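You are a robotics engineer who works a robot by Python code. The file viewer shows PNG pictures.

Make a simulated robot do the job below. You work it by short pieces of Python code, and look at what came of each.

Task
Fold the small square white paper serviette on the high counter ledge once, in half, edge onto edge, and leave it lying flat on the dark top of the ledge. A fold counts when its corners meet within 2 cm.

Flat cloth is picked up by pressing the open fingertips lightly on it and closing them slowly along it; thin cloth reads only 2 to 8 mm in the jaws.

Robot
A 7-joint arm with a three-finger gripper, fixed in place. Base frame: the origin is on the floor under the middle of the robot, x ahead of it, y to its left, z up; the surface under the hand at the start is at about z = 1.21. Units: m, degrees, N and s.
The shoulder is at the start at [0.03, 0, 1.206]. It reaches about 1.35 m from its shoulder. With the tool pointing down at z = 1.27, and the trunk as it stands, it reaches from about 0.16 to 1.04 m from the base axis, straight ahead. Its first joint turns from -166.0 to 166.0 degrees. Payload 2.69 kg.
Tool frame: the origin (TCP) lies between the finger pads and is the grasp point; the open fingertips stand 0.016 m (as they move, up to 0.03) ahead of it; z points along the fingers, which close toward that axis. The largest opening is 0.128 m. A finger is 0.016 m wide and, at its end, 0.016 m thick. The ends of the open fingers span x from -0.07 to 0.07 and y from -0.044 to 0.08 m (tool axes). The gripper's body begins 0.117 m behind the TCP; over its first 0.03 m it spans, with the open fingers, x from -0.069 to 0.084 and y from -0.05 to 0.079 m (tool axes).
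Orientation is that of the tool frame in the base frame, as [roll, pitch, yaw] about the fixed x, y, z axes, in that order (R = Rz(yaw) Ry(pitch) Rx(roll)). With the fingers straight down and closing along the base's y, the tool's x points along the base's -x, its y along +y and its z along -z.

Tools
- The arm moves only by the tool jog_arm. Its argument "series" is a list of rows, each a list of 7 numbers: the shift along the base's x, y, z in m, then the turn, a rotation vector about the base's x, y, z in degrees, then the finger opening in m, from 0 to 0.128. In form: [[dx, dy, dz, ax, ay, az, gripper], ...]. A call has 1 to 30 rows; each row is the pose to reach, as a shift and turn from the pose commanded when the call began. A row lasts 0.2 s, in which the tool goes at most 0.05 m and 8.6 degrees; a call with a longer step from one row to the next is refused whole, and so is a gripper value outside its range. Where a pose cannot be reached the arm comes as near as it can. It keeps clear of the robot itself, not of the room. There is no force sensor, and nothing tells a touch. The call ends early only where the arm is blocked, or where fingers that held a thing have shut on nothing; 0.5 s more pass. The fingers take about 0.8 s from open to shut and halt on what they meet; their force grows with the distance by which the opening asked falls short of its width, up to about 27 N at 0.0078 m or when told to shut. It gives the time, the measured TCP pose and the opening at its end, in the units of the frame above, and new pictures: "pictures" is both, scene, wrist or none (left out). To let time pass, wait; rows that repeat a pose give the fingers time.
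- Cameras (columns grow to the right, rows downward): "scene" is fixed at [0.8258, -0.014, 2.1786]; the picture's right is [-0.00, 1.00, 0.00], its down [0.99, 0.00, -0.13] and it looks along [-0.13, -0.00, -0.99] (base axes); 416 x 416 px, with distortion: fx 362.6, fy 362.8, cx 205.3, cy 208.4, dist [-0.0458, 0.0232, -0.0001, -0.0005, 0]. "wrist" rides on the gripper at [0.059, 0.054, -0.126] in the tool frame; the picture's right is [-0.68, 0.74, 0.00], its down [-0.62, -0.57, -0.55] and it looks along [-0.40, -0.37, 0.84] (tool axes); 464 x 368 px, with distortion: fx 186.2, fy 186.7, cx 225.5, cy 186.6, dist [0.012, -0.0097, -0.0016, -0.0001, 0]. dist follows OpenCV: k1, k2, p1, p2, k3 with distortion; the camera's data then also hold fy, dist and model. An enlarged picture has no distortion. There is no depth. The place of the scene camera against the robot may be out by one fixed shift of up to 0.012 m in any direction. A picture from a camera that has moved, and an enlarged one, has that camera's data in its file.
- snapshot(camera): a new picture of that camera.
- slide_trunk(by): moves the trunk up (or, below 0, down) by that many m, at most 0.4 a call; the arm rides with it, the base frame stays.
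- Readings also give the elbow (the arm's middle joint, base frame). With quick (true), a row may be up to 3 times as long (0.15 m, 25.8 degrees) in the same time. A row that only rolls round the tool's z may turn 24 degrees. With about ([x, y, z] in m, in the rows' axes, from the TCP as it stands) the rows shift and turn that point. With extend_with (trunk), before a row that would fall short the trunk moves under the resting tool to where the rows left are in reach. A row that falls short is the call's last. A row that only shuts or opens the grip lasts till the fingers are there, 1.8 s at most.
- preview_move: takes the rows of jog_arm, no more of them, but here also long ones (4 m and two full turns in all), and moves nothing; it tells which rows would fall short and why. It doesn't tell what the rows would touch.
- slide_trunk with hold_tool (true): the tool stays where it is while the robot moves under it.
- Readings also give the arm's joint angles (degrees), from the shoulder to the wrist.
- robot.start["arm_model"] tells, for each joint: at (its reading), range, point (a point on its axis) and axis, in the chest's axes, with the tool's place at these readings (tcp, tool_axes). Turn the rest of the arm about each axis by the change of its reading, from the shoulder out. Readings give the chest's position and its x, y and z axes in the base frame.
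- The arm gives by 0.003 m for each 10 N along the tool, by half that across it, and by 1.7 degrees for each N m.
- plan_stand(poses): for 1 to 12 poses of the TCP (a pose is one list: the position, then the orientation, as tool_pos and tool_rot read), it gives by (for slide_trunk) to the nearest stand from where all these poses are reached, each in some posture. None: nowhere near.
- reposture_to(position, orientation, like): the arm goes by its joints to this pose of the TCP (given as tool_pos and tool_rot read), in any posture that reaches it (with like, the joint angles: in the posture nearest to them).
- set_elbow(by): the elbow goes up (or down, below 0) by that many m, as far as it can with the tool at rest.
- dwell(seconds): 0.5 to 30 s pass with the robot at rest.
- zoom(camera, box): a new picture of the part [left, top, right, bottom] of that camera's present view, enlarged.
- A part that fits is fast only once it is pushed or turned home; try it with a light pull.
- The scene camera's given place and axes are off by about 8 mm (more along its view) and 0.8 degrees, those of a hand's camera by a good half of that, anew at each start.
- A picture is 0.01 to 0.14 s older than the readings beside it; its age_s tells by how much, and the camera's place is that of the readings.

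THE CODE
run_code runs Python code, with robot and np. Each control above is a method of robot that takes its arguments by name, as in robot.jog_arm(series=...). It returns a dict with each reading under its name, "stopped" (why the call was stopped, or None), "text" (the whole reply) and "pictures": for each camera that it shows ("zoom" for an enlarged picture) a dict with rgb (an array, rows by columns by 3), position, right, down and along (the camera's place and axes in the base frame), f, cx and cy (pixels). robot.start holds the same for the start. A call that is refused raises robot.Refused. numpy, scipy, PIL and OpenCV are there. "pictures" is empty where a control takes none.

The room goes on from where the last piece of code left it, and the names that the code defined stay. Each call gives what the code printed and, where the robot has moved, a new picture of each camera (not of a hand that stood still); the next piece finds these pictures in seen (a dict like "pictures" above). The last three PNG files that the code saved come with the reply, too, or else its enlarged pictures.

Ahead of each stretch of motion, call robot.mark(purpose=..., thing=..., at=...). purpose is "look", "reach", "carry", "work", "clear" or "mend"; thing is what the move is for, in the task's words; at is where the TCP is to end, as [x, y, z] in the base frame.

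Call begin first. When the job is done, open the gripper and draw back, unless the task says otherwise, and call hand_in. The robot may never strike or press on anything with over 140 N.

Request:
begin()

```text
The code runs in /workdir/runs/start0.
clock: 0.0
tool_pos: [0.6537, -0.349, 1.4409]
tool_rot: [179.9, -0.1, -180.0]
gripper_width: 0.1283
joint angles: [29.2, 11.1, 12.4, 70.5, 0.0, 86.0, -29.2]
elbow: [0.2094, -0.0975, 1.7121]
trunk travel left (down, up): [-0.153, 0.197]
chest position: [0.0006, 0.0, 1.2048]
chest axes: [[1.0, 0.0001, -0.0001], [-0.0001, 1.0, 0.0], [0.0001, 0.0, 1.0]]
at 0 s; pictures: scene, wrist
```

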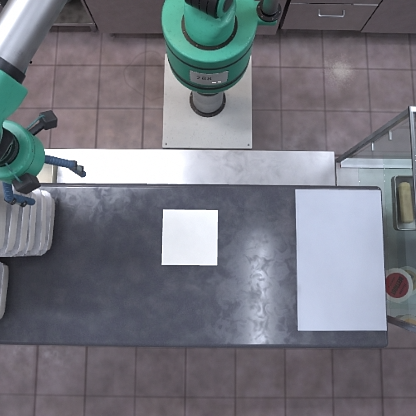

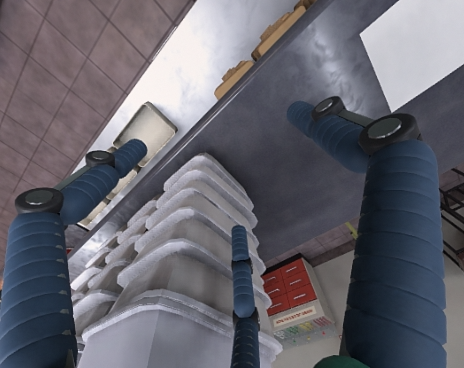

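```python
import json
s=robot.start
for k,v in s.items():
    if k!='pictures': print(k, v)
for c,p in s['pictures'].items():
    print(c,{k:v for k,v in p.items() if k!='rgb'})
z=robot.zoom(camera='scene',box=[140,190,240,290])
print({k:v for k,v in z['pictures']['zoom'].items() if k!='rgb'}, z['pictures']['zoom']['rgb'].shape)
z2=robot.zoom(camera='scene',box=[0,90,140,230])
z3=robot.zoom(camera='wrist',box=[0,0,464,368])
```

```text
stopped None
text clock: 0.0
tool_pos: [0.6537, -0.349, 1.4409]
tool_rot: [179.9, -0.1, -180.0]
gripper_width: 0.1283
joint angles: [29.2, 11.1, 12.4, 70.5, 0.0, 86.0, -29.2]
elbow: [0.2094, -0.0975, 1.7121]
trunk travel left (down, up): [-0.153, 0.197]
chest position: [0.0006, 0.0, 1.2048]
chest axes: [[1.0, 0.0001, -0.0001], [-0.0001, 1.0, 0.0], [0.0001, 0.0, 1.0]]
clock 0.0
tool_pos [0.6537, -0.349, 1.4409]
tool_rot [179.9, -0.1, -180.0]
gripper_width 0.1283
joint angles [29.2, 11.1, 12.4, 70.5, 0.0, 86.0, -29.2]
elbow [0.2094, -0.0975, 1.7121]
trunk travel left (down, up) [-0.153, 0.197]
chest position [0.0006, 0.0, 1.2048]
chest axes [[1.0, 0.0001, -0.0001], [-0.0001, 1.0, 0.0], [0.0001, 0.0, 1.0]]
arm_model {'at': [29.2, 11.07, 12.41, 70.5, -0.01, 86.01, -29.2], 'range': [[-164.0, 164.0], [-84.0, 118.0], [-26.0, 95.0], [2.0, 147.0], [-164.0, 164.0], [-115.0, 115.0], [-172.0, 172.0]], 'point': [[0.0299, 0.0, -0.1777], [0.0299, 0.0, 0.0003], [0.0761, -0.0258, 0.2708], [0.2079, -0.0995, 0.5056], [0.3525, -0.1802, 0.5392], [0.6537, -0.3486, 0.5152], [0.6538, -0.3486, 0.4452]], 'axis': [[0.0001, 0.0, -1.0], [0.4878, 0.8729, 0.0], [0.4878, 0.8729, 0.0], [0.4878, 0.8729, 0.0], [0.8708, -0.4867, -0.0694], [0.4878, 0.8729, -0.0001], [0.0001, -0.0002, -1.0]], 'slides': [False, False, False, False, False, False, False], 'tcp': [0.6538, -0.3486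, 0.2352], 'tool_axes': [[-1.0, 0.0, -0.0001], [0.0, 1.0, -0.0002], [0.0001, -0.0002, -1.0]]}
scene {'position': array([ 0.8258, -0.014 ,  2.1786]), 'right': array([-0.0017,  1.    ,  0.    ]), 'down': array([ 0.9919,  0.0017, -0.1267]), 'along': array([-1.267e-01, -2.000e-04, -9.919e-01]), 'f': 362.6, 'cx': 205.3, 'cy': 208.4, 'fy': 362.8, 'dist': array([-0.0458,  0.0232, -0.0001, -0.0005,  0.    ]), 'model': 'radial', 'age_s': 0.093}
wrist {'position': array([ 0.5946, -0.2951,  1.5678]), 'right': array([6.762e-01, 7.367e-01, 5.000e-04]), 'down': array([ 0.6166, -0.5663,  0.5468]), 'along': array([ 0.4031, -0.3694, -0.8373]), 'f': 186.2, 'cx': 225.5, 'cy': 186.6, 'fy': 186.7, 'dist': array([ 0.012 , -0.0097, -0.0016, -0.0001,  0.    ]), 'model': 'radial', 'age_s': 0.04}
{'position': array([ 0.8258, -0.014 ,  2.1786]), 'right': array([-0.0017,  1.    ,  0.    ]), 'down': array([ 0.9919,  0.0017, -0.1267]), 'along': array([-1.267e-01, -2.000e-04, -9.919e-01]), 'f': 1504.1, 'cx': 271.7, 'cy': 76.3, 'age_s': 0.093} (416, 416, 3)
at 0 s; pictures: 002_zoom.png, 003_zoom.png, 004_zoom.png
```

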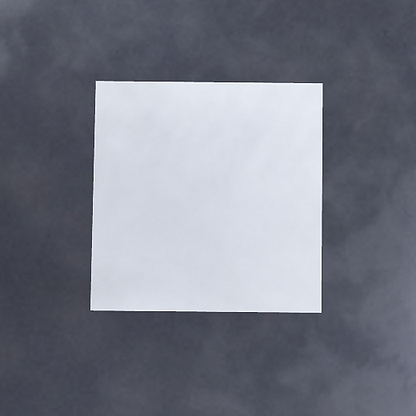

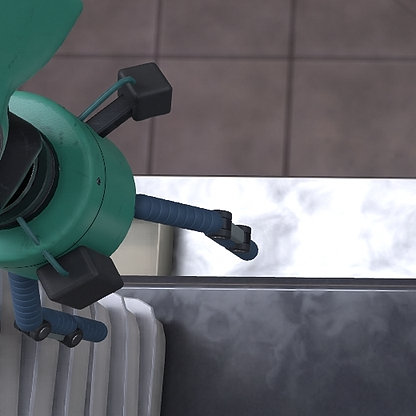

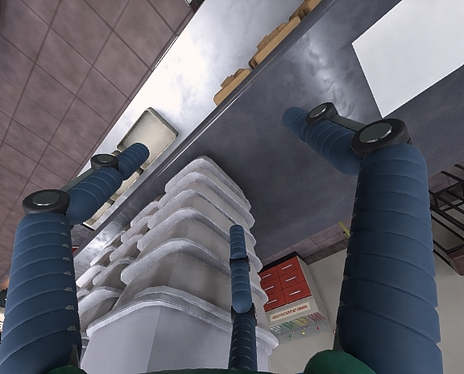

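```python
import cv2
from scipy.spatial.transform import Rotation as Rot
from PIL import Image
def ray(p,u,v):
    if 'dist' in p:
        K=np.array([[p['f'],0,p['cx']],[0,p.get('fy',p['f']),p['cy']],[0,0,1]])
        x,y=cv2.undistortPoints(np.array([[[u,v]]],float),K,np.array(p['dist']))[0,0]
    else:
        x,y=(u-p['cx'])/p['f'],(v-p['cy'])/p['f']
    d=np.array(p['along'])+x*np.array(p['right'])+y*np.array(p['down'])
    return np.array(p['position']),d/np.linalg.norm(d)
def onz(p,u,v,z):
    o,d=ray(p,u,v); return o+d*(z-o[2])/d[2]
def proj(p,P):
    d=np.array(P)-p['position']; x,y,zz=d@p['right'],d@p['down'],d@p['along']
    if 'dist' in p:
        K=np.array([[p['f'],0,p['cx']],[0,p.get('fy',p['f']),p['cy']],[0,0,1]])
        return cv2.projectPoints(np.array([[x,y,zz]]),np.zeros(3),np.zeros(3),K,np.array(p['dist']))[0][0,0]
    return np.array([p['cx']+p['f']*x/zz,p['cy']+p['f']*y/zz])
def tri(rs):
    A=np.zeros((3,3));b=np.zeros(3)
    for o,d in rs:
        M=np.eye(3)-np.outer(d,d);A+=M;b+=M@o
    P=np.linalg.solve(A,b)
    return P,[np.linalg.norm(np.cross(P-o,d)) for o,d in rs]
zs=z['pictures']['zoom']; zw=z3['pictures']['zoom']
cs=[(95.5,81),(322.5,83),(321.5,312.5),(90.5,310)]
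for c in cs: print(onz(zs,*c,1.21))
print(tri([ray(zs,*cs[0]),ray(zw,352,42)]))
print(tri([ray(zs,*cs[3]),ray(zw,383,119)]))
z4=robot.zoom(camera='wrist',box=[340,0,464,124])
print({k:v for k,v in z4['pictures']['zoom'].items() if k!='rgb'})
z5=robot.zoom(camera='wrist',box=[270,80,390,200])
z6=robot.zoom(camera='wrist',box=[180,210,300,330])
```

```text
[ 0.70534544 -0.12853906  1.21      ]
[0.70640271 0.01877443 1.21      ]
[0.85357065 0.01776006 1.21      ]
[ 0.85224782 -0.12929005  1.21      ]
(array([ 0.70295333, -0.12584889,  1.21506812]), [np.float64(0.003672927889405605), np.float64(0.0036729278894056397)])
(array([ 0.85112101, -0.12716471,  1.21912793]), [np.float64(0.0013520016237728563), np.float64(0.0013520016237727121)])
{'position': array([ 0.5946, -0.2951,  1.5678]), 'right': array([6.762e-01, 7.367e-01, 5.000e-04]), 'down': array([ 0.6166, -0.5663,  0.5468]), 'along': array([ 0.4031, -0.3694, -0.8373]), 'f': 529.2, 'cx': -258.6, 'cy': 549.8, 'age_s': 0.04}
at 0 s; pictures: 005_zoom.png, 006_zoom.png, 007_zoom.png
```

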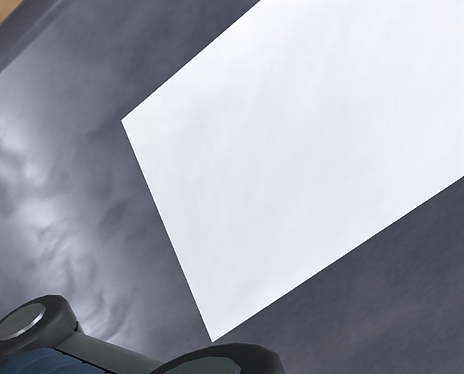

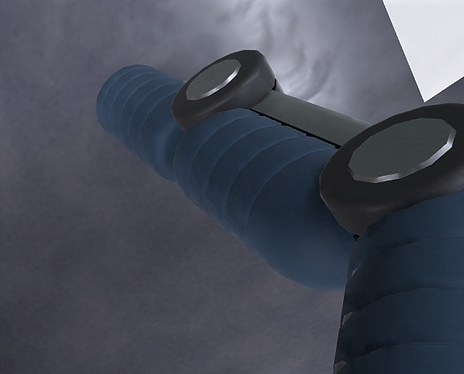

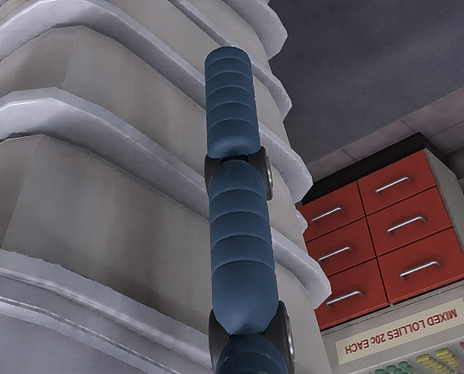

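```python
cmdP=np.array([0.6539,-0.3488,1.4407]); cmdR=Rot.from_euler('xyz',[180,0,180],degrees=True); cmdG=0.128
R0=cmdR
log=[]
def rows_for(poses):
    return [[*(np.array(P)-cmdP),*((R*cmdR.inv()).as_rotvec(degrees=True)),float(g)] for P,R,g in poses]
def go(poses,pictures='both'):
    global cmdP,cmdR,cmdG
    rows=[[float(x) for x in r] for r in rows_for(poses)]
    r=robot.jog_arm(series=rows,pictures=pictures)
    cmdP,cmdR,cmdG=np.array(poses[-1][0],float),poses[-1][1],poses[-1][2]
    print(r['text']); print('stopped',r['stopped'],'cmd',cmdP.round(4),'err',(np.array(r['tool_pos'])-cmdP).round(4))
    log.append(r); return r
def ease(n):
    t=np.arange(1,n+1)/n; return t*t*(3-2*t)
def tilt(a): return Rot.from_rotvec([-a,0,0],degrees=True)*R0
print(tilt(45).as_matrix().round(2))
pv=robot.preview_move(series=[[float(x) for x in r] for r in rows_for([([0.778,-0.118,1.29],R0,0.04),([0.778,-0.118,1.24],R0,0.04),([0.778,-0.05,1.30],tilt(25),0.0),([0.778,0.03,1.25],tilt(50),0.0),([0.778,0.13,1.36],tilt(50),0.0)])])
print(pv['text'])
A=cmdP.copy(); B=np.array([0.778,-0.118,1.295]); C=np.array([0.74,-0.16,1.43])
robot.mark(purpose='reach',thing='paper serviette',at=B.tolist())
poses=[((1-t)**2*A+2*t*(1-t)*C+t*t*B,R0,0.128+(0.042-0.128)*min(1,t*1.2)) for t in ease(13)]
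r1=go(poses)
```

```text
[[-1.    0.    0.  ]
 [ 0.    0.71 -0.71]
 [-0.   -0.71 -0.71]]
every row is in reach
clock: 3.1
tool_pos: [0.7789, -0.119, 1.295]
tool_rot: [-179.9, -0.1, 179.9]
gripper_width: 0.0419
joint angles: [9.0, 14.8, 18.1, 73.9, -0.1, 73.2, -8.8]
elbow: [0.2869, -0.0383, 1.679]
joints allow a turn about the tool's z of: [180.0, -160.0]
trunk travel left (down, up): [-0.153, 0.197]
chest position: [0.0006, 0.0, 1.2048]
chest axes: [[1.0, 0.0001, -0.0001], [-0.0001, 1.0, 0.0001], [0.0001, -0.0001, 1.0]]
stopped None cmd [ 0.778 -0.118  1.295] err [ 0.0009 -0.001   0.    ]
at 3 s; pictures: scene, wrist
```

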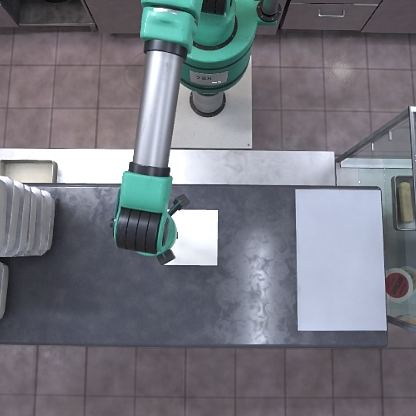

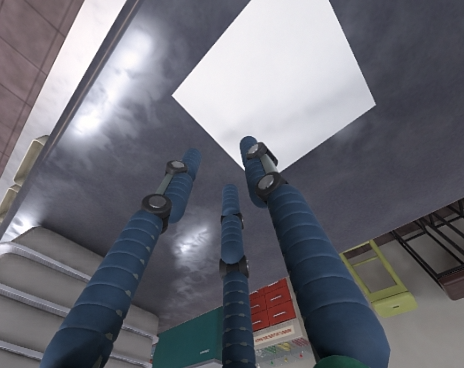

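```python
w1=robot.zoom(camera='wrist',box=[150,60,310,220])['pictures']['zoom']
w1b=robot.zoom(camera='wrist',box=[330,60,420,150])['pictures']['zoom']
w1c=robot.zoom(camera='wrist',box=[0,0,464,368])['pictures']['zoom']
for p in (w1,w1b,w1c): print({k:v for k,v in p.items() if k!='rgb'},p['rgb'].shape)
```

```text
{'position': array([ 0.7191, -0.0644,  1.422 ]), 'right': array([ 0.6793,  0.7339, -0.0019]), 'down': array([ 0.6143, -0.5673,  0.5485]), 'along': array([ 0.4014, -0.3737, -0.8362]), 'f': 438.3, 'cx': 221.3, 'cy': 295.1, 'age_s': 0.037} (374, 464, 3)
{'position': array([ 0.7191, -0.0644,  1.422 ]), 'right': array([ 0.6793,  0.7339, -0.0019]), 'down': array([ 0.6143, -0.5673,  0.5485]), 'along': array([ 0.4014, -0.3737, -0.8362]), 'f': 772.3, 'cx': -388.5, 'cy': 523.4, 'age_s': 0.037} (374, 464, 3)
{'position': array([ 0.7191, -0.0644,  1.422 ]), 'right': array([ 0.6793,  0.7339, -0.0019]), 'down': array([ 0.6143, -0.5673,  0.5485]), 'along': array([ 0.4014, -0.3737, -0.8362]), 'f': 178.0, 'cx': 224.0, 'cy': 187.9, 'age_s': 0.037} (374, 464, 3)
at 3 s; pictures: 011_zoom.png, 012_zoom.png, 013_zoom.png
```

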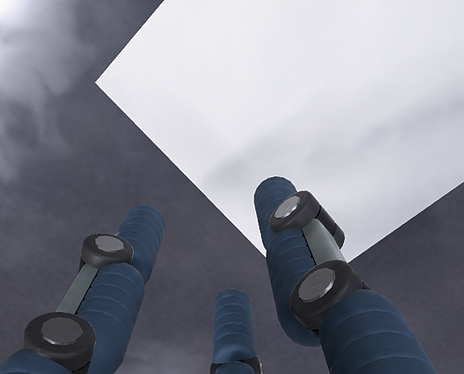

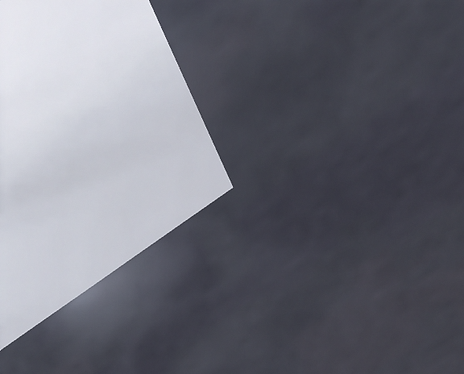

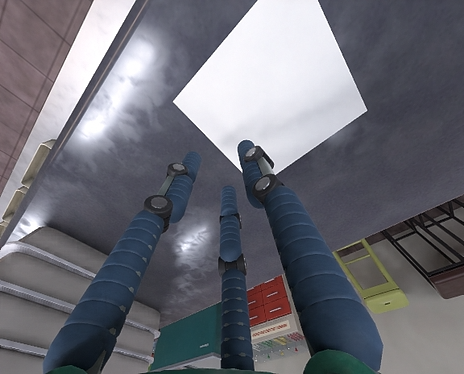

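```python
from scipy.optimize import least_squares
from scipy.ndimage import map_coordinates
def edgepts(p,a,b,n=12,w=5):
    g=p['rgb'].astype(float).mean(2); a=np.array(a,float);b=np.array(b,float)
    d=(b-a)/np.linalg.norm(b-a); nn=np.array([-d[1],d[0]]); out=[]
    for t in np.linspace(.08,.92,n):
        c=a+(b-a)*t; s_=np.linspace(-w,w,81)
        v=np.mean([map_coordinates(g,[(c+k*d)[1]+s_*nn[1],(c+k*d)[0]+s_*nn[0]],order=1,mode='nearest') for k in (-2,-1,0,1,2)],0)
        m=(v[:10].mean()+v[-10:].mean())/2
        out.append(c+nn*s_[np.argmin(abs(v-m))])
    return np.array(out)
w0=z4['pictures']['zoom']
# corners: 0 near-right(-y), 1 near-left(+y), 2 far-left, 3 far-right
obs=[('s',zs,edgepts(zs,cs[i],cs[(i+1)%4]),i,(i+1)%4) for i in range(4)]
obs+=[('w',w0,edgepts(w0,(121,120),(260,0)),0,1),('w',w0,edgepts(w0,(121,120),(212,341)),0,3),('w',w0,edgepts(w0,(212,341),(463,177)),3,2)]
obs+=[('w',w1,edgepts(w1,(95,82),(163,0)),0,1),('w',w1,edgepts(w1,(95,82),(262,253)),0,3),('w',w1,edgepts(w1,(350,261),(463,182)),3,2),
      ('w',w1b,edgepts(w1b,(232,187),(149,0)),1,2),('w',w1b,edgepts(w1b,(232,187),(0,350)),3,2),
      ('w',w1c,edgepts(w1c,(172,102),(257,0)),0,1),('w',w1c,edgepts(w1c,(367,110),(318,0)),1,2)]
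Rt0=R0.as_matrix()
def corr(p,x,Rt=Rt0,kind='w'):
    q=dict(p)
    if kind=='w': dt=Rt@x[:3]; dR=Rot.from_rotvec(Rt@x[3:6]).as_matrix()
    else: dt=x[:3]; dR=Rot.from_rotvec(x[3:6]).as_matrix()
    q['position']=p['position']+dt
    for k in('right','down','along'): q[k]=dR@p[k]
    return q
def corners(x):
    c,s_=np.cos(x[3]),np.sin(x[3]); h=x[4]/2
    return np.array([[x[0]+c*a*h-s_*b*h,x[1]+s_*a*h+c*b*h,x[2]] for a,b in((-1,-1),(-1,1),(1,1),(1,-1))])
def res(x):
    Cn=corners(x); r=[]
    for k,p,pts,i,j in obs:
        q=corr(p,x[5:11]) if k=='w' else corr(p,x[11:17],kind='s')
        if p is w0: q=corr(q,x[17:23])
        a,b=proj(q,Cn[i]),proj(q,Cn[j]); d=(b-a)/np.linalg.norm(b-a)
        r+=list(((pts-a)@np.array([-d[1],d[0]]))/1.0)
    r+=list(x[5:8]/0.003)+list(x[8:11]/0.006)+list(x[11:14]/0.008)+list(x[14:17]/0.01)+list(x[17:20]/0.0007)+list(x[20:23]/0.002)
    return np.array(r)
x0=np.r_[0.778,-0.054,1.21,0,0.147,np.zeros(18)]
f=least_squares(res,x0,x_scale=0.01); sd=np.sqrt(np.diag(np.linalg.inv(f.jac.T@f.jac)))
print(f.x.round(4),sd.round(4),np.std(f.fun)); print(corners(f.x).round(4))
X=f.x
for p,name,box in((w1,'a',(100,160,320,340)),):
    Image.fromarray(p['rgb']).crop(box).resize((880,720),Image.BICUBIC).save(name+'.png')
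```

```text
[ 7.7550e-01 -5.0400e-02  1.2098e+00 -2.5000e-03  1.4970e-01 -1.0000e-04
 -4.0000e-04  2.2000e-03  4.7000e-03  3.9000e-03  2.0000e-04 -9.0000e-04
  3.0000e-03  1.5700e-02  3.1000e-03  2.3000e-03  4.7000e-03 -1.0000e-04
  4.0000e-04 -0.0000e+00 -9.0000e-04  1.0000e-04 -3.0000e-04] [0.003  0.003  0.003  0.0035 0.0005 0.0029 0.0029 0.0028 0.0032 0.0031
 0.0034 0.0062 0.0062 0.0039 0.0064 0.0064 0.004  0.0006 0.0007 0.0006
 0.0017 0.0017 0.0016] 0.23058913737773662
[[ 0.7005 -0.1251  1.2098]
 [ 0.7008  0.0246  1.2098]
 [ 0.8505  0.0242  1.2098]
 [ 0.8501 -0.1255  1.2098]]
at 3 s; pictures: a.png
```

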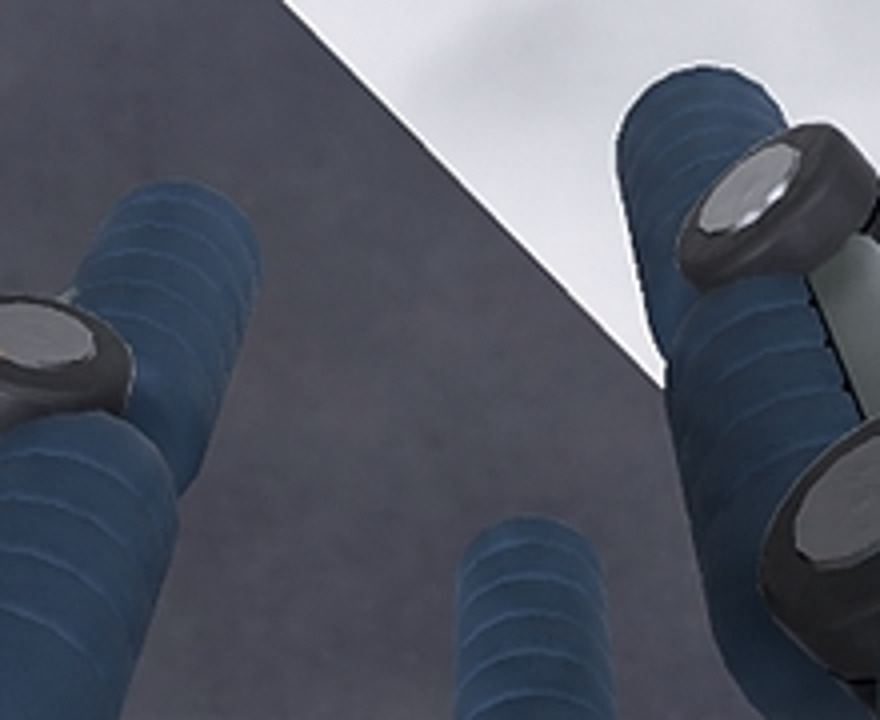

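```python
def totool(r,o,d):
    R=Rot.from_euler('xyz',r['tool_rot'],degrees=True).as_matrix()
    return R.T@(o-np.array(r['tool_pos'])),R.T@d
ang={'s':90,'l':-30,'f':210}
tips=[(r1,w1,'s',(275.4,197.1),21.5),(r1,w1,'l',(144.6,225.1),20.2),(r1,w1,'f',(232.4,306.6),18.2),
      (s,z5['pictures']['zoom'],'s',(137,103),38),(s,z6['pictures']['zoom'],'f',(227,69),23),(s,zw,'l',(139,153),10)]
for cor in (False,True):
  for r,p,k,uv,rad in tips:
    q=corr(p,X[5:11]) if cor else p
    o,d=totool(r,*ray(q,*uv)); a=np.radians(ang[k]); e=np.array([np.cos(a),np.sin(a),0]); 
    rc=r['gripper_width']/2+0.008
    P,err=tri([(o,d),(e*rc,np.array([0,0,1.]))])
    n=np.array([-e[1],e[0],0]); Q=o-d*(o@n)/(d@n)
    print(k,r['gripper_width'],'line',P.round(4),round(2*err[0],4),'plane r,z',round(Q@e,4),round(Q[2],4),'rad',round(rad/p['f']*np.linalg.norm(P-o),4))
```

```text
s 0.0419 line [0.0002 0.0285 0.0366] 0.001 plane r,z 0.0278 0.0378 rad 0.0086
l 0.0419 line [ 0.0266 -0.0152  0.0312] 0.0034 plane r,z 0.0323 0.0319 rad 0.0081
f 0.0419 line [-0.0243 -0.0153  0.0305] 0.0023 plane r,z 0.0159 0.0121 rad 0.008
s 0.1283 line [0.0002 0.0728 0.0164] 0.0015 plane r,z 0.0737 0.0175 rad 0.0102
f 0.1283 line [-0.0619 -0.0368  0.0139] 0.0019 plane r,z 0.0568 -0.0002 rad 0.0082
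l 0.1283 line [ 0.0638 -0.036   0.0122] 0.0026 plane r,z 0.0753 0.0148 rad 0.0093
s 0.0419 line [0.0005 0.0279 0.0388] 0.0023 plane r,z 0.0264 0.0415 rad 0.0086
l 0.0419 line [ 0.027  -0.0153  0.0314] 0.0043 plane r,z 0.0333 0.0323 rad 0.008
f 0.0419 line [-0.0239 -0.0158  0.0321] 0.0035 plane r,z 0.01 0.0053 rad 0.0079
s 0.1283 line [0.0001 0.0724 0.0207] 0.0005 plane r,z 0.0727 0.0211 rad 0.0103
f 0.1283 line [-0.0615 -0.0373  0.0158] 0.0031 plane r,z 0.0488 -0.0057 rad 0.0082
l 0.1283 line [ 0.0639 -0.036   0.0122] 0.0029 plane r,z 0.0757 0.0152 rad 0.0092
at 3 s; pictures: none, as the robot has not moved
```

```python
A=cmdP.copy(); B=np.array([0.776,-0.117,1.247]); g0=cmdG
robot.mark(purpose='reach',thing='paper serviette',at=[0.776,-0.117,1.239])
r2=go([(A+(B-A)*t,R0,0.052) for t in ease(5)])
w2=robot.zoom(camera='wrist',box=[150,80,310,240])['pictures']['zoom']
w2c=robot.zoom(camera='wrist',box=[100,0,400,240])['pictures']['zoom']
```

```text
clock: 4.6
tool_pos: [0.777, -0.1153, 1.2473]
tool_rot: [-179.9, -0.1, 179.9]
gripper_width: 0.0521
joint angles: [8.8, 14.9, 20.3, 76.2, -0.1, 68.6, -8.6]
elbow: [0.293, -0.0404, 1.671]
joints allow a turn about the tool's z of: [180.0, -160.0]
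trunk travel left (down, up): [-0.153, 0.197]
chest position: [0.0006, 0.0001, 1.2048]
chest axes: [[1.0, 0.0001, -0.0001], [-0.0001, 1.0, 0.0], [0.0001, 0.0, 1.0]]
stopped None cmd [ 0.776 -0.117  1.247] err [0.001  0.0017 0.0003]
at 5 s; pictures: scene, wrist, 015_zoom.png, 016_zoom.png
```

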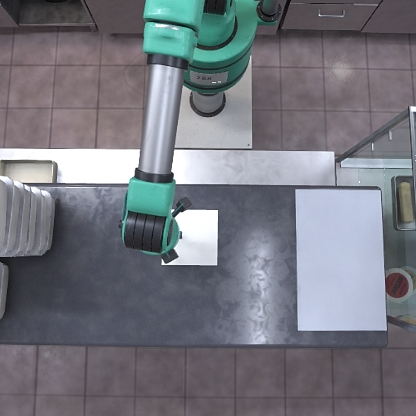

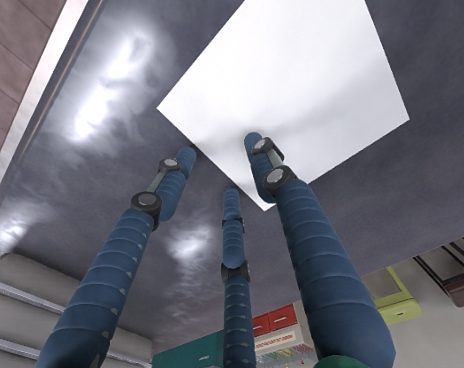

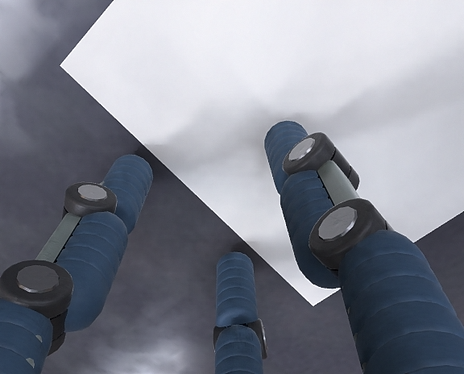

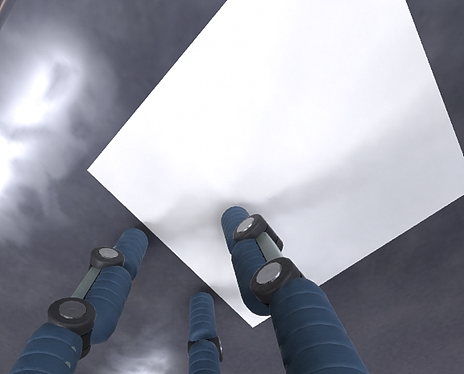

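```python
obs+=[('w',w2,edgepts(w2,(60,66),(112,0)),0,1),('w',w2,edgepts(w2,(60,66),(313,306)),0,3),('w',w2,edgepts(w2,(415,243),(463,212),n=6),3,2),
      ('w',w2c,edgepts(w2c,(87,171),(225,0)),0,1),('w',w2c,edgepts(w2c,(407,0),(463,155)),1,2),('w',w2c,edgepts(w2c,(322,284),(463,194)),3,2)]
def res(x):
    Cn=corners(x); r=[]
    for k,p,pts,i,j in obs:
        q=corr(p,x[5:11]) if k=='w' else corr(p,x[11:17],kind='s')
        if p is w0: q=corr(q,x[17:23])
        if any(p is a for a in (w1,w1b,w1c)): q=corr(q,x[23:29])
        a,b=proj(q,Cn[i]),proj(q,Cn[j]); d=(b-a)/np.linalg.norm(b-a)
        r+=list(((pts-a)@np.array([-d[1],d[0]]))/0.7)
    r+=list(x[5:8]/0.003)+list(x[8:11]/0.006)+list(x[11:14]/0.008)+list(x[14:17]/0.01)+list(x[17:20]/0.0007)+list(x[20:23]/0.002)+list(x[23:26]/0.0007)+list(x[26:29]/0.002)
    return np.array(r)
f=least_squares(res,np.r_[X[:23],np.zeros(6)],x_scale=0.01); X=f.x
np.set_printoptions(suppress=True)
print(X.round(4),np.std(f.fun)); print(corners(X).round(4))
im=cv2.resize(w2['rgb'],None,fx=3,fy=3,interpolation=cv2.INTER_CUBIC)
def drawtips(im,p,r,zt=0.03,sc=3,col=(255,0,0)):
    R=Rot.from_euler('xyz',r['tool_rot'],degrees=True).as_matrix(); rc=r['gripper_width']/2+0.008
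    for a in ang.values():
        a=np.radians(a)
        pts=[proj(p,np.array(r['tool_pos'])+R@np.array([rc*np.cos(a)+.008*np.cos(t),rc*np.sin(a)+.008*np.sin(t),zt])) for t in np.linspace(0,2*np.pi,40)]
        cv2.polylines(im,[((np.array(pts)+.5)*sc).astype(np.int32)],True,col,1)
drawtips(im,corr(w2,X[5:11]),r2); drawtips(im,w2,r2,col=(0,255,0))
Image.fromarray(im[250:1000,200:1200]).save('a.png')
```

```text
[ 0.7744 -0.051   1.2096  0.0017  0.1495 -0.0003 -0.0004  0.0021  0.0068
  0.003  -0.0024 -0.0019  0.0029  0.0148  0.0029  0.0027  0.0089  0.0002
  0.0003  0.0001 -0.0005  0.0009 -0.001   0.0009 -0.      0.0003  0.0008
  0.0018 -0.0011] 0.25811014157340995
[[ 0.6997 -0.1259  1.2096]
 [ 0.6995  0.0237  1.2096]
 [ 0.849   0.0239  1.2096]
 [ 0.8493 -0.1256  1.2096]]
at 5 s; pictures: a.png
```

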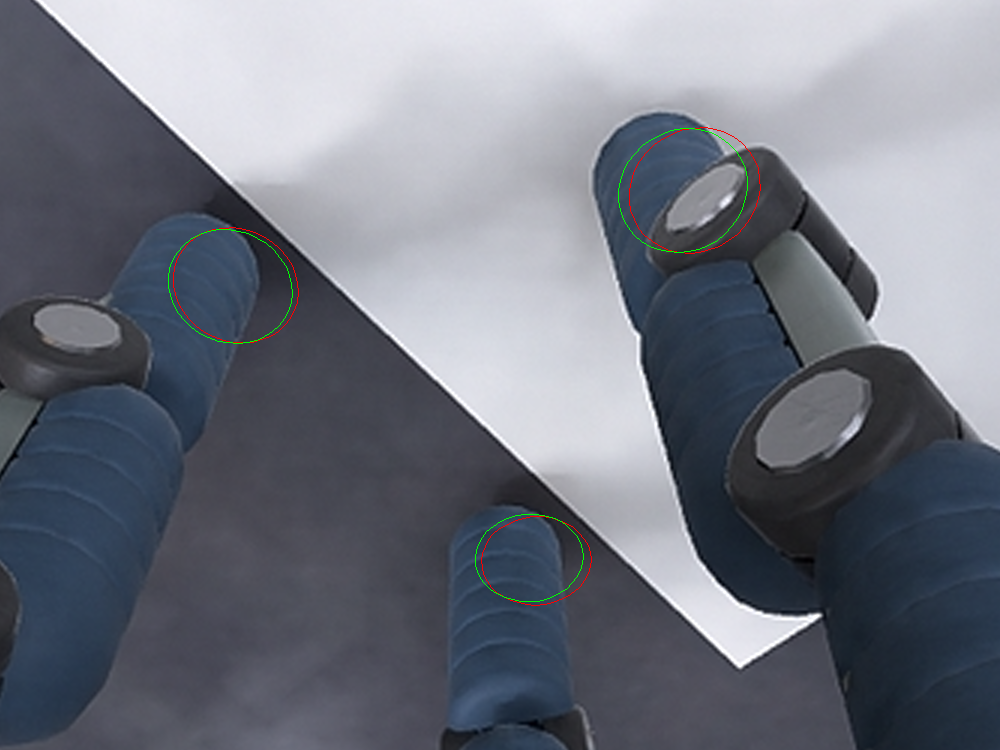

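```python
def outline(p,pts,c):
    g=p['rgb'].astype(float); f_=(g[...,2]-g[...,0])/(g.sum(2)+30); out=[]
    c=np.array(c,float)
    for q in pts:
        q=np.array(q,float); d=(q-c)/np.linalg.norm(q-c); s_=np.linspace(-4,4,81)
        v=np.array([map_coordinates(cv2.GaussianBlur(g[...,k],(0,0),0.8),[q[1]+s_*d[1],q[0]+s_*d[0]],order=3) for k in range(3)])
        gr=np.linalg.norm(np.gradient(v,axis=1),axis=0); out.append(q+d*s_[np.argmax(gr)])
    return np.array(out)
def arc(c,r,a0,a1): return [(c[0]+r*np.cos(np.radians(a)),c[1]-r*np.sin(np.radians(a))) for a in np.linspace(a0,a1,11)]
T=[(r1,w1,'s',(275.4,197.1),21.5,30,185),(r1,w1,'l',(144.6,225.1),20.2,-15,145),(r1,w1,'f',(232.4,306.6),18.2,5,175),
   (r2,w2,'s',(286.5,142),22,30,185),(r2,w2,'l',(132,174),20.2,-15,145),(r2,w2,'f',(234.5,269.5),18.2,5,175),
   (s,z5['pictures']['zoom'],'s',(135,103),38,60,215),(s,z6['pictures']['zoom'],'f',(227,68),23,10,175),(s,zw,'l',(139,153),10,-40,120)]
TO=[(r,p,k,outline(p,arc(c,rad,a0,a1),c)) for r,p,k,c,rad,a0,a1 in T]
# cone fit per tip
cen=[]
for r,p,k,pts in TO:
    q=corr(p,np.r_[0,0,0,X[8:11]]); D=np.array([totool(r,*ray(q,*uv))[1] for uv in pts]); o=totool(r,*ray(q,*pts[0]))[0]
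    n=np.linalg.lstsq(D,np.ones(len(D)),rcond=None)[0]; ca=1/np.linalg.norm(n); n*=ca
    cen.append((r,k,o,n,np.sqrt(1-ca*ca)))
def r3(x):
    out=[]
    for r,k,o,n,sa in cen:
        a=np.radians(ang[k]); rc=r['gripper_width']/2+0.008+x[4]; zt=x[2] if r is not s else x[3]
        d=np.array([rc*np.cos(a),rc*np.sin(a),zt])-o-np.r_[x[:2],0]; out+=list((d/np.linalg.norm(d)-n)/0.002)
    return np.array(out+[x[4]/0.001])
f3=least_squares(r3,[0,0,.03,.016,0],x_scale=0.01); print(f3.x.round(4),np.std(f3.fun))
x=f3.x
for r,k,o,n,sa in cen:
    a=np.radians(ang[k]); rc=r['gripper_width']/2+0.008+x[4]; zt=x[2] if r is not s else x[3]
    d=np.array([rc*np.cos(a),rc*np.sin(a),zt])-o-np.r_[x[:2],0]; print(k,r['gripper_width'],o.round(4),(np.linalg.norm(d)*sa).round(4),np.cross(d,n).round(4))
zz=robot.zoom(camera='scene',box=[150,195,230,275])
```

```text
[-0.0037  0.0014  0.028   0.012   0.0003] 1.2407352920990617
s 0.0419 [ 0.0601  0.0543 -0.127 ] 0.0081 [-0.0001 -0.0002 -0.0001]
l 0.0419 [ 0.0601  0.0543 -0.127 ] 0.0072 [-0.0006  0.     -0.0001]
f 0.0419 [ 0.0601  0.0543 -0.127 ] 0.0071 [-0.0005  0.     -0.0002]
s 0.0521 [ 0.0609  0.0532 -0.1275] 0.0081 [0.0008 0.0005 0.0004]
l 0.0521 [ 0.0609  0.0532 -0.1275] 0.0082 [0.001  0.0006 0.0005]
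f 0.0521 [ 0.0609  0.0532 -0.1275] 0.0077 [0.0005 0.0001 0.0004]
s 0.1283 [ 0.0593  0.0541 -0.1267] 0.0079 [-0.0003 -0.0001 -0.0001]
f 0.1283 [ 0.0593  0.0541 -0.1267] 0.0083 [-0.0002 -0.0008 -0.0006]
l 0.1283 [ 0.0593  0.0541 -0.1267] 0.0079 [-0.0006 -0.0004 -0.0002]
at 5 s; pictures: 018_zoom.png
```

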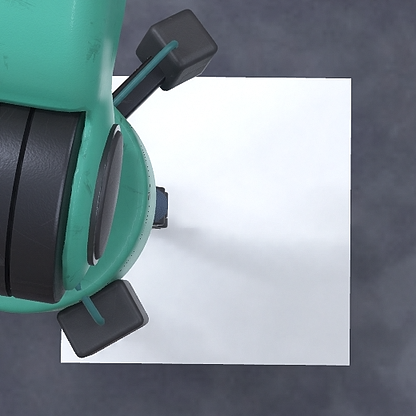

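```python
A=cmdP.copy(); B=np.array([0.777,-0.117,1.2415])
r3_=go([(A+(B-A)*t,R0,0.052) for t in ease(3)])
w3=robot.zoom(camera='wrist',box=[150,80,310,240])['pictures']['zoom']
w3c=robot.zoom(camera='wrist',box=[100,0,400,240])['pictures']['zoom']
print(w2['position'],w3['position'])
```

```text
clock: 5.6
tool_pos: [0.7775, -0.1165, 1.2407]
tool_rot: [-179.9, -0.1, 179.9]
gripper_width: 0.0521
joint angles: [8.8, 15.0, 20.5, 76.3, -0.1, 68.2, -8.6]
elbow: [0.2936, -0.0401, 1.6703]
joints allow a turn about the tool's z of: [180.0, -160.0]
trunk travel left (down, up): [-0.153, 0.197]
chest position: [0.0006, 0.0001, 1.2048]
chest axes: [[1.0, 0.0001, -0.0001], [-0.0001, 1.0, 0.0], [0.0001, 0.0, 1.0]]
stopped None cmd [ 0.777  -0.117   1.2415] err [ 0.0005  0.0005 -0.0008]
[ 0.7164 -0.0618  1.3748] [ 0.7188 -0.061   1.3689]
at 6 s; pictures: scene, wrist, 020_zoom.png, 021_zoom.png
```

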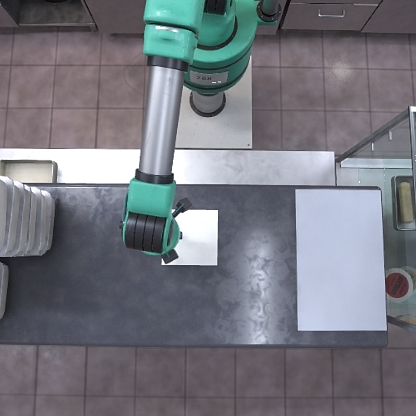

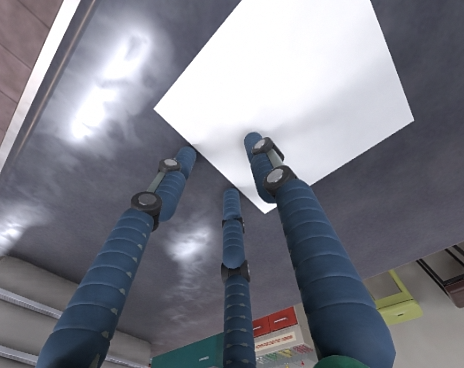

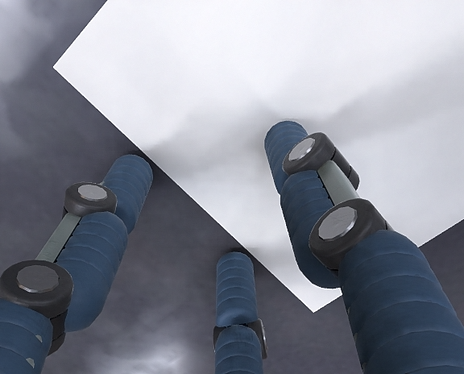

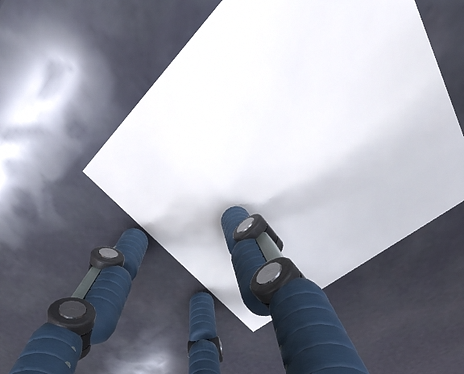

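```python
Cn=corners(X)
def pnp(ob):
    def rr(x):
        r=[]
        for k,p,pts,i,j in ob:
            q=corr(corr(p,X[5:11]),x,kind='s')
            a,b=proj(q,Cn[i]),proj(q,Cn[j]); d=(b-a)/np.linalg.norm(b-a)
            r+=list(((pts-a)@np.array([-d[1],d[0]]))/0.3)
        return np.array(r+list(x[3:]/0.003))
    f=least_squares(rr,np.zeros(6),x_scale=0.01)
    return (ob[0][1]['position']+f.x[:3]).round(4),f.x.round(4),np.std(f.fun)
o2=[o for o in obs if o[1] is w2 or o[1] is w2c]
o3=[('w',w3,edgepts(w3,(53,67),(106,0)),0,1),('w',w3,edgepts(w3,(53,67),(314,312)),0,3),('w',w3,edgepts(w3,(420,247),(463,219),n=6),3,2),
      ('w',w3c,edgepts(w3c,(82,171),(221,0)),0,1),('w',w3c,edgepts(w3c,(415,0),(463,135)),1,2),('w',w3c,edgepts(w3c,(324,287),(463,198)),3,2)]
print(pnp(o2));print(pnp(o3))
Image.fromarray(np.hstack([cv2.resize(w['rgb'][90:330,90:350],None,fx=3,fy=3,interpolation=cv2.INTER_CUBIC) for w in (w2,w3)])).save('a.png')
```

```text
(array([ 0.7164, -0.0617,  1.3748]), array([-0.    ,  0.0001, -0.    , -0.0003, -0.0003, -0.0005]), np.float64(0.24116805610701117))
(array([ 0.7171, -0.0615,  1.3695]), array([-0.0017, -0.0005,  0.0006,  0.0004, -0.0004, -0.0003]), np.float64(0.24733511055782953))
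at 6 s; pictures: a.png
```

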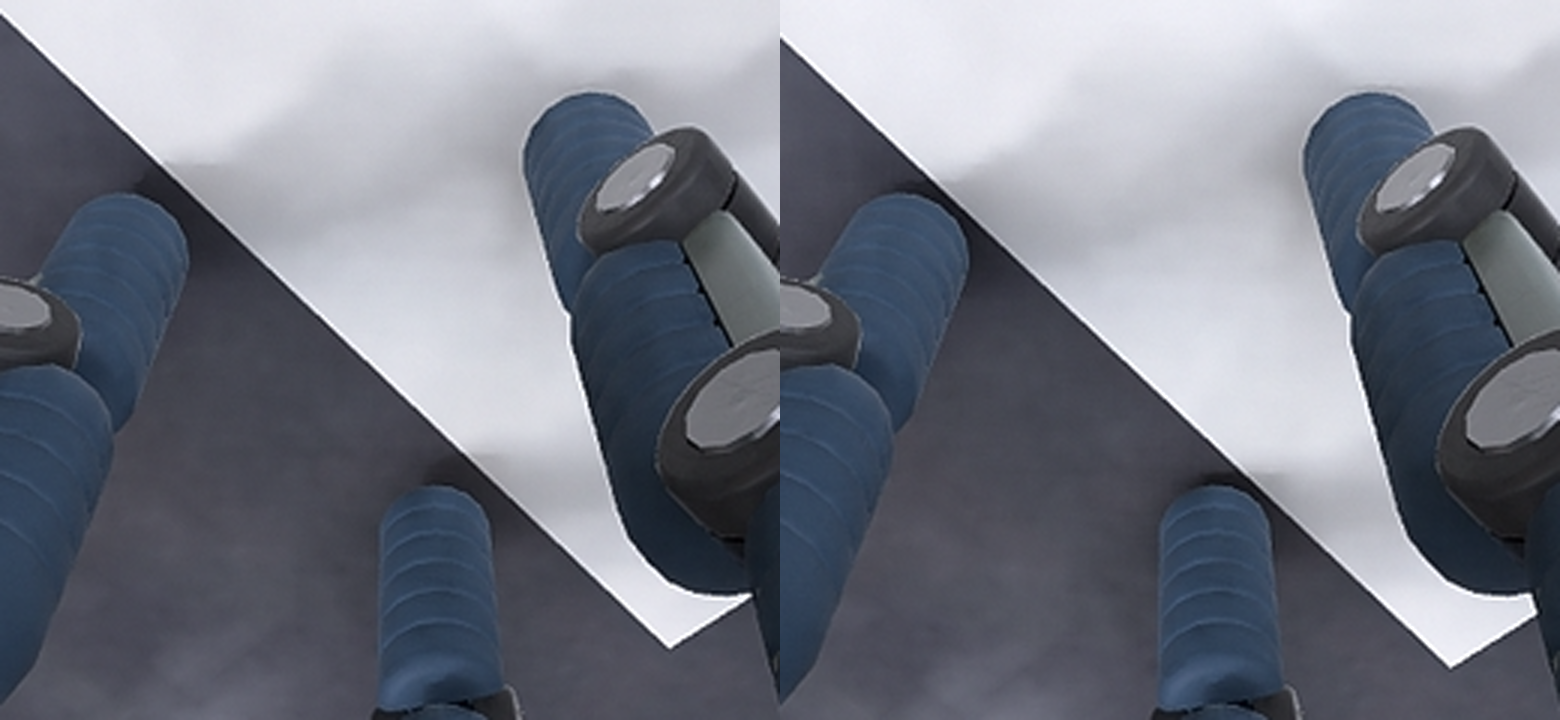

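```python
def enh(p,lo=200,hi=250,sc=2):
    g=cv2.GaussianBlur(p['rgb'].astype(float).mean(2),(0,0),1.2)
    return cv2.resize(np.clip((g-lo)/(hi-lo)*255,0,255).astype(np.uint8),None,fx=sc,fy=sc,interpolation=cv2.INTER_CUBIC)
Image.fromarray(np.hstack([enh(w2),enh(w3)])).save('a.png')
Image.fromarray(np.hstack([enh(w2c,215,255),enh(w3c,215,255)])).save('b.png')
```

```text
at 6 s; pictures: a.png, b.png
```

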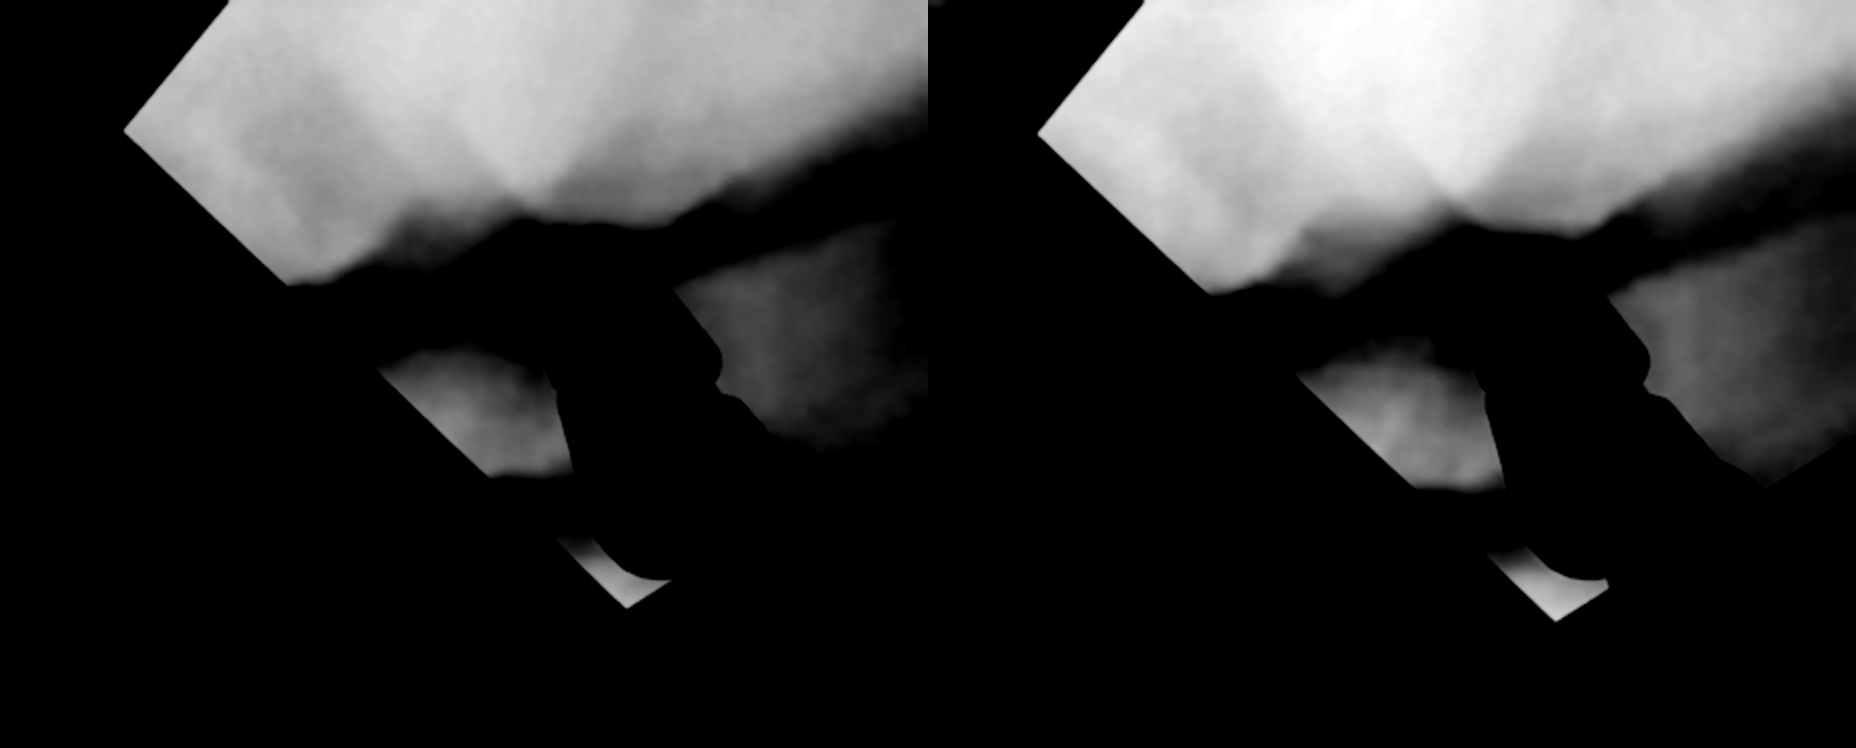

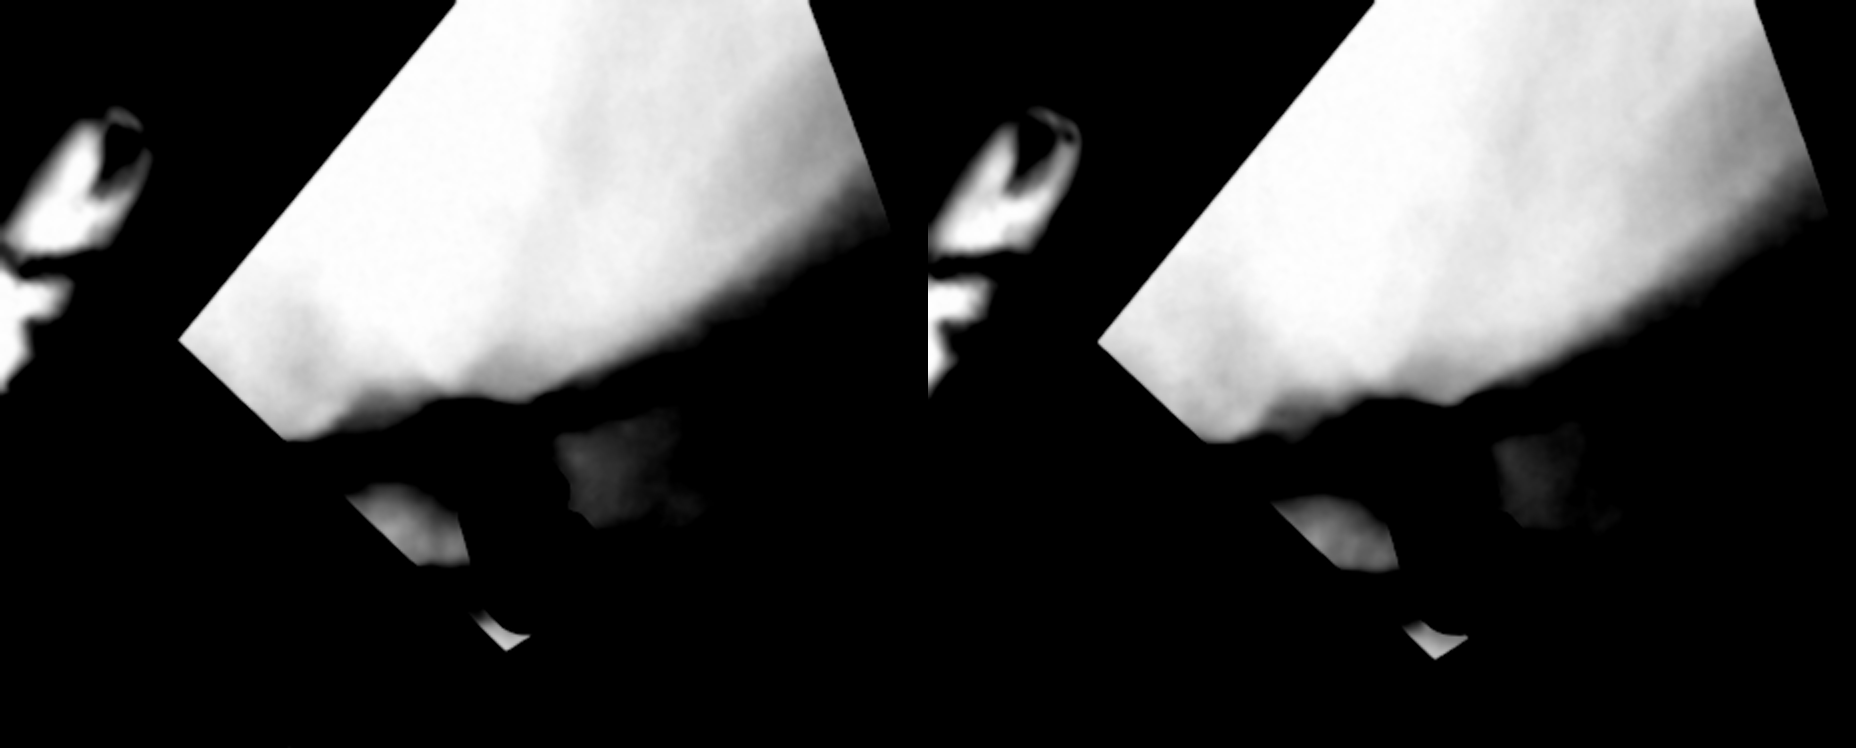

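```python
A=cmdP.copy(); B=np.array([0.777,-0.117,1.2375])
r4=go([(A+(B-A)*t,R0,0.052) for t in ease(2)])
w4=robot.zoom(camera='wrist',box=[150,80,310,240])['pictures']['zoom']
w4c=robot.zoom(camera='wrist',box=[100,0,400,240])['pictures']['zoom']
o4=[('w',w4,edgepts(w4,(50,67),(103,0),w=7),0,1),('w',w4,edgepts(w4,(50,67),(125,137),w=7),0,3),('w',w4,edgepts(w4,(265,268),(314,315),w=7),0,3),('w',w4,edgepts(w4,(423,248),(463,222),n=6,w=7),3,2),
      ('w',w4c,edgepts(w4c,(80,171),(219,0),w=7),0,1),('w',w4c,edgepts(w4c,(419,0),(463,125),w=7),1,2),('w',w4c,edgepts(w4c,(326,288),(463,200),w=7),3,2)]
print(pnp(o4))
```

```text
clock: 6.2
tool_pos: [0.7783, -0.1168, 1.2403]
tool_rot: [179.9, -0.1, 179.8]
gripper_width: 0.0521
joint angles: [8.9, 15.0, 20.6, 76.4, 0.2, 67.9, -8.8]
elbow: [0.2967, -0.0417, 1.6708]
joints allow a turn about the tool's z of: [180.0, -160.0]
trunk travel left (down, up): [-0.153, 0.197]
chest position: [0.0003, 0.0001, 1.2049]
chest axes: [[1.0, 0.0001, 0.0002], [-0.0001, 1.0, -0.0001], [-0.0002, 0.0001, 1.0]]
stopped None cmd [ 0.777  -0.117   1.2375] err [0.0013 0.0002 0.0028]
(array([ 0.7169, -0.0623,  1.3682]), array([-0.0007,  0.0012,  0.0008,  0.0007,  0.0021,  0.0005]), np.float64(0.29836516447407563))
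at 6 s; pictures: scene, wrist, 024_zoom.png, 025_zoom.png
```

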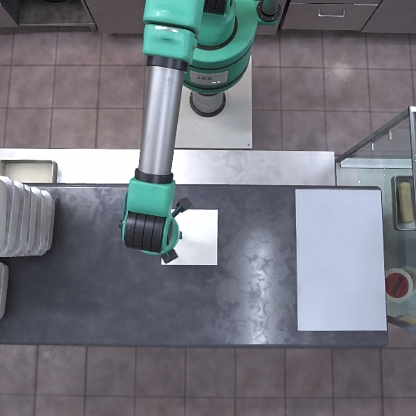

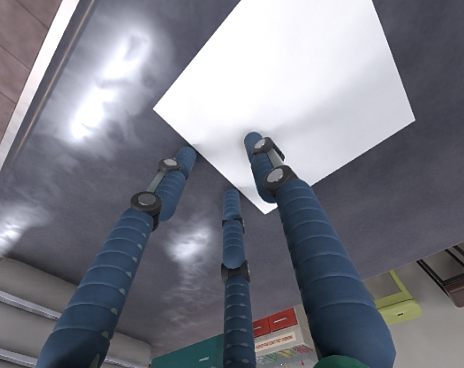

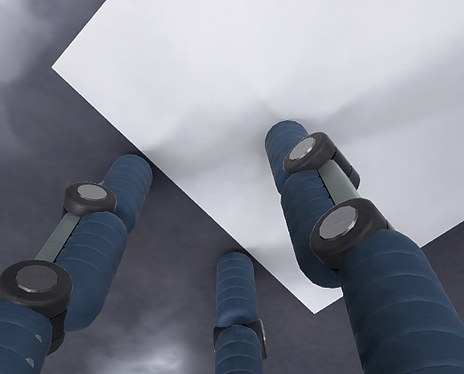

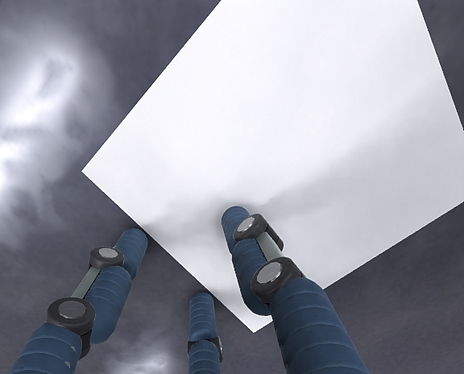

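```python
robot.mark(purpose='work',thing='paper serviette',at=[0.777,-0.094,1.2385])
A=cmdP.copy()
poses=[(np.array([0.777,-0.117+(0.052-g)/2,1.2385]),R0,g) for g in (0.048,0.044,0.040,0.036,0.032)]
r5=go(poses)
w5=robot.zoom(camera='wrist',box=[150,80,310,240])['pictures']['zoom']
w5c=robot.zoom(camera='wrist',box=[100,0,400,240])['pictures']['zoom']
```

```text
clock: 7.5
tool_pos: [0.7773, -0.1067, 1.2401]
tool_rot: [179.5, 0.1, 179.9]
gripper_width: 0.0315
joint angles: [8.3, 14.6, 20.8, 76.9, 0.5, 67.6, -8.4]
elbow: [0.2933, -0.0368, 1.6731]
joints allow a turn about the tool's z of: [180.0, -160.0]
trunk travel left (down, up): [-0.153, 0.197]
chest position: [0.0004, 0.0002, 1.2048]
chest axes: [[1.0, 0.0001, 0.0001], [-0.0001, 1.0, -0.0001], [-0.0001, 0.0001, 1.0]]
stopped None cmd [ 0.777  -0.107   1.2385] err [0.0003 0.0003 0.0016]
at 8 s; pictures: scene, wrist, 028_zoom.png, 029_zoom.png
```

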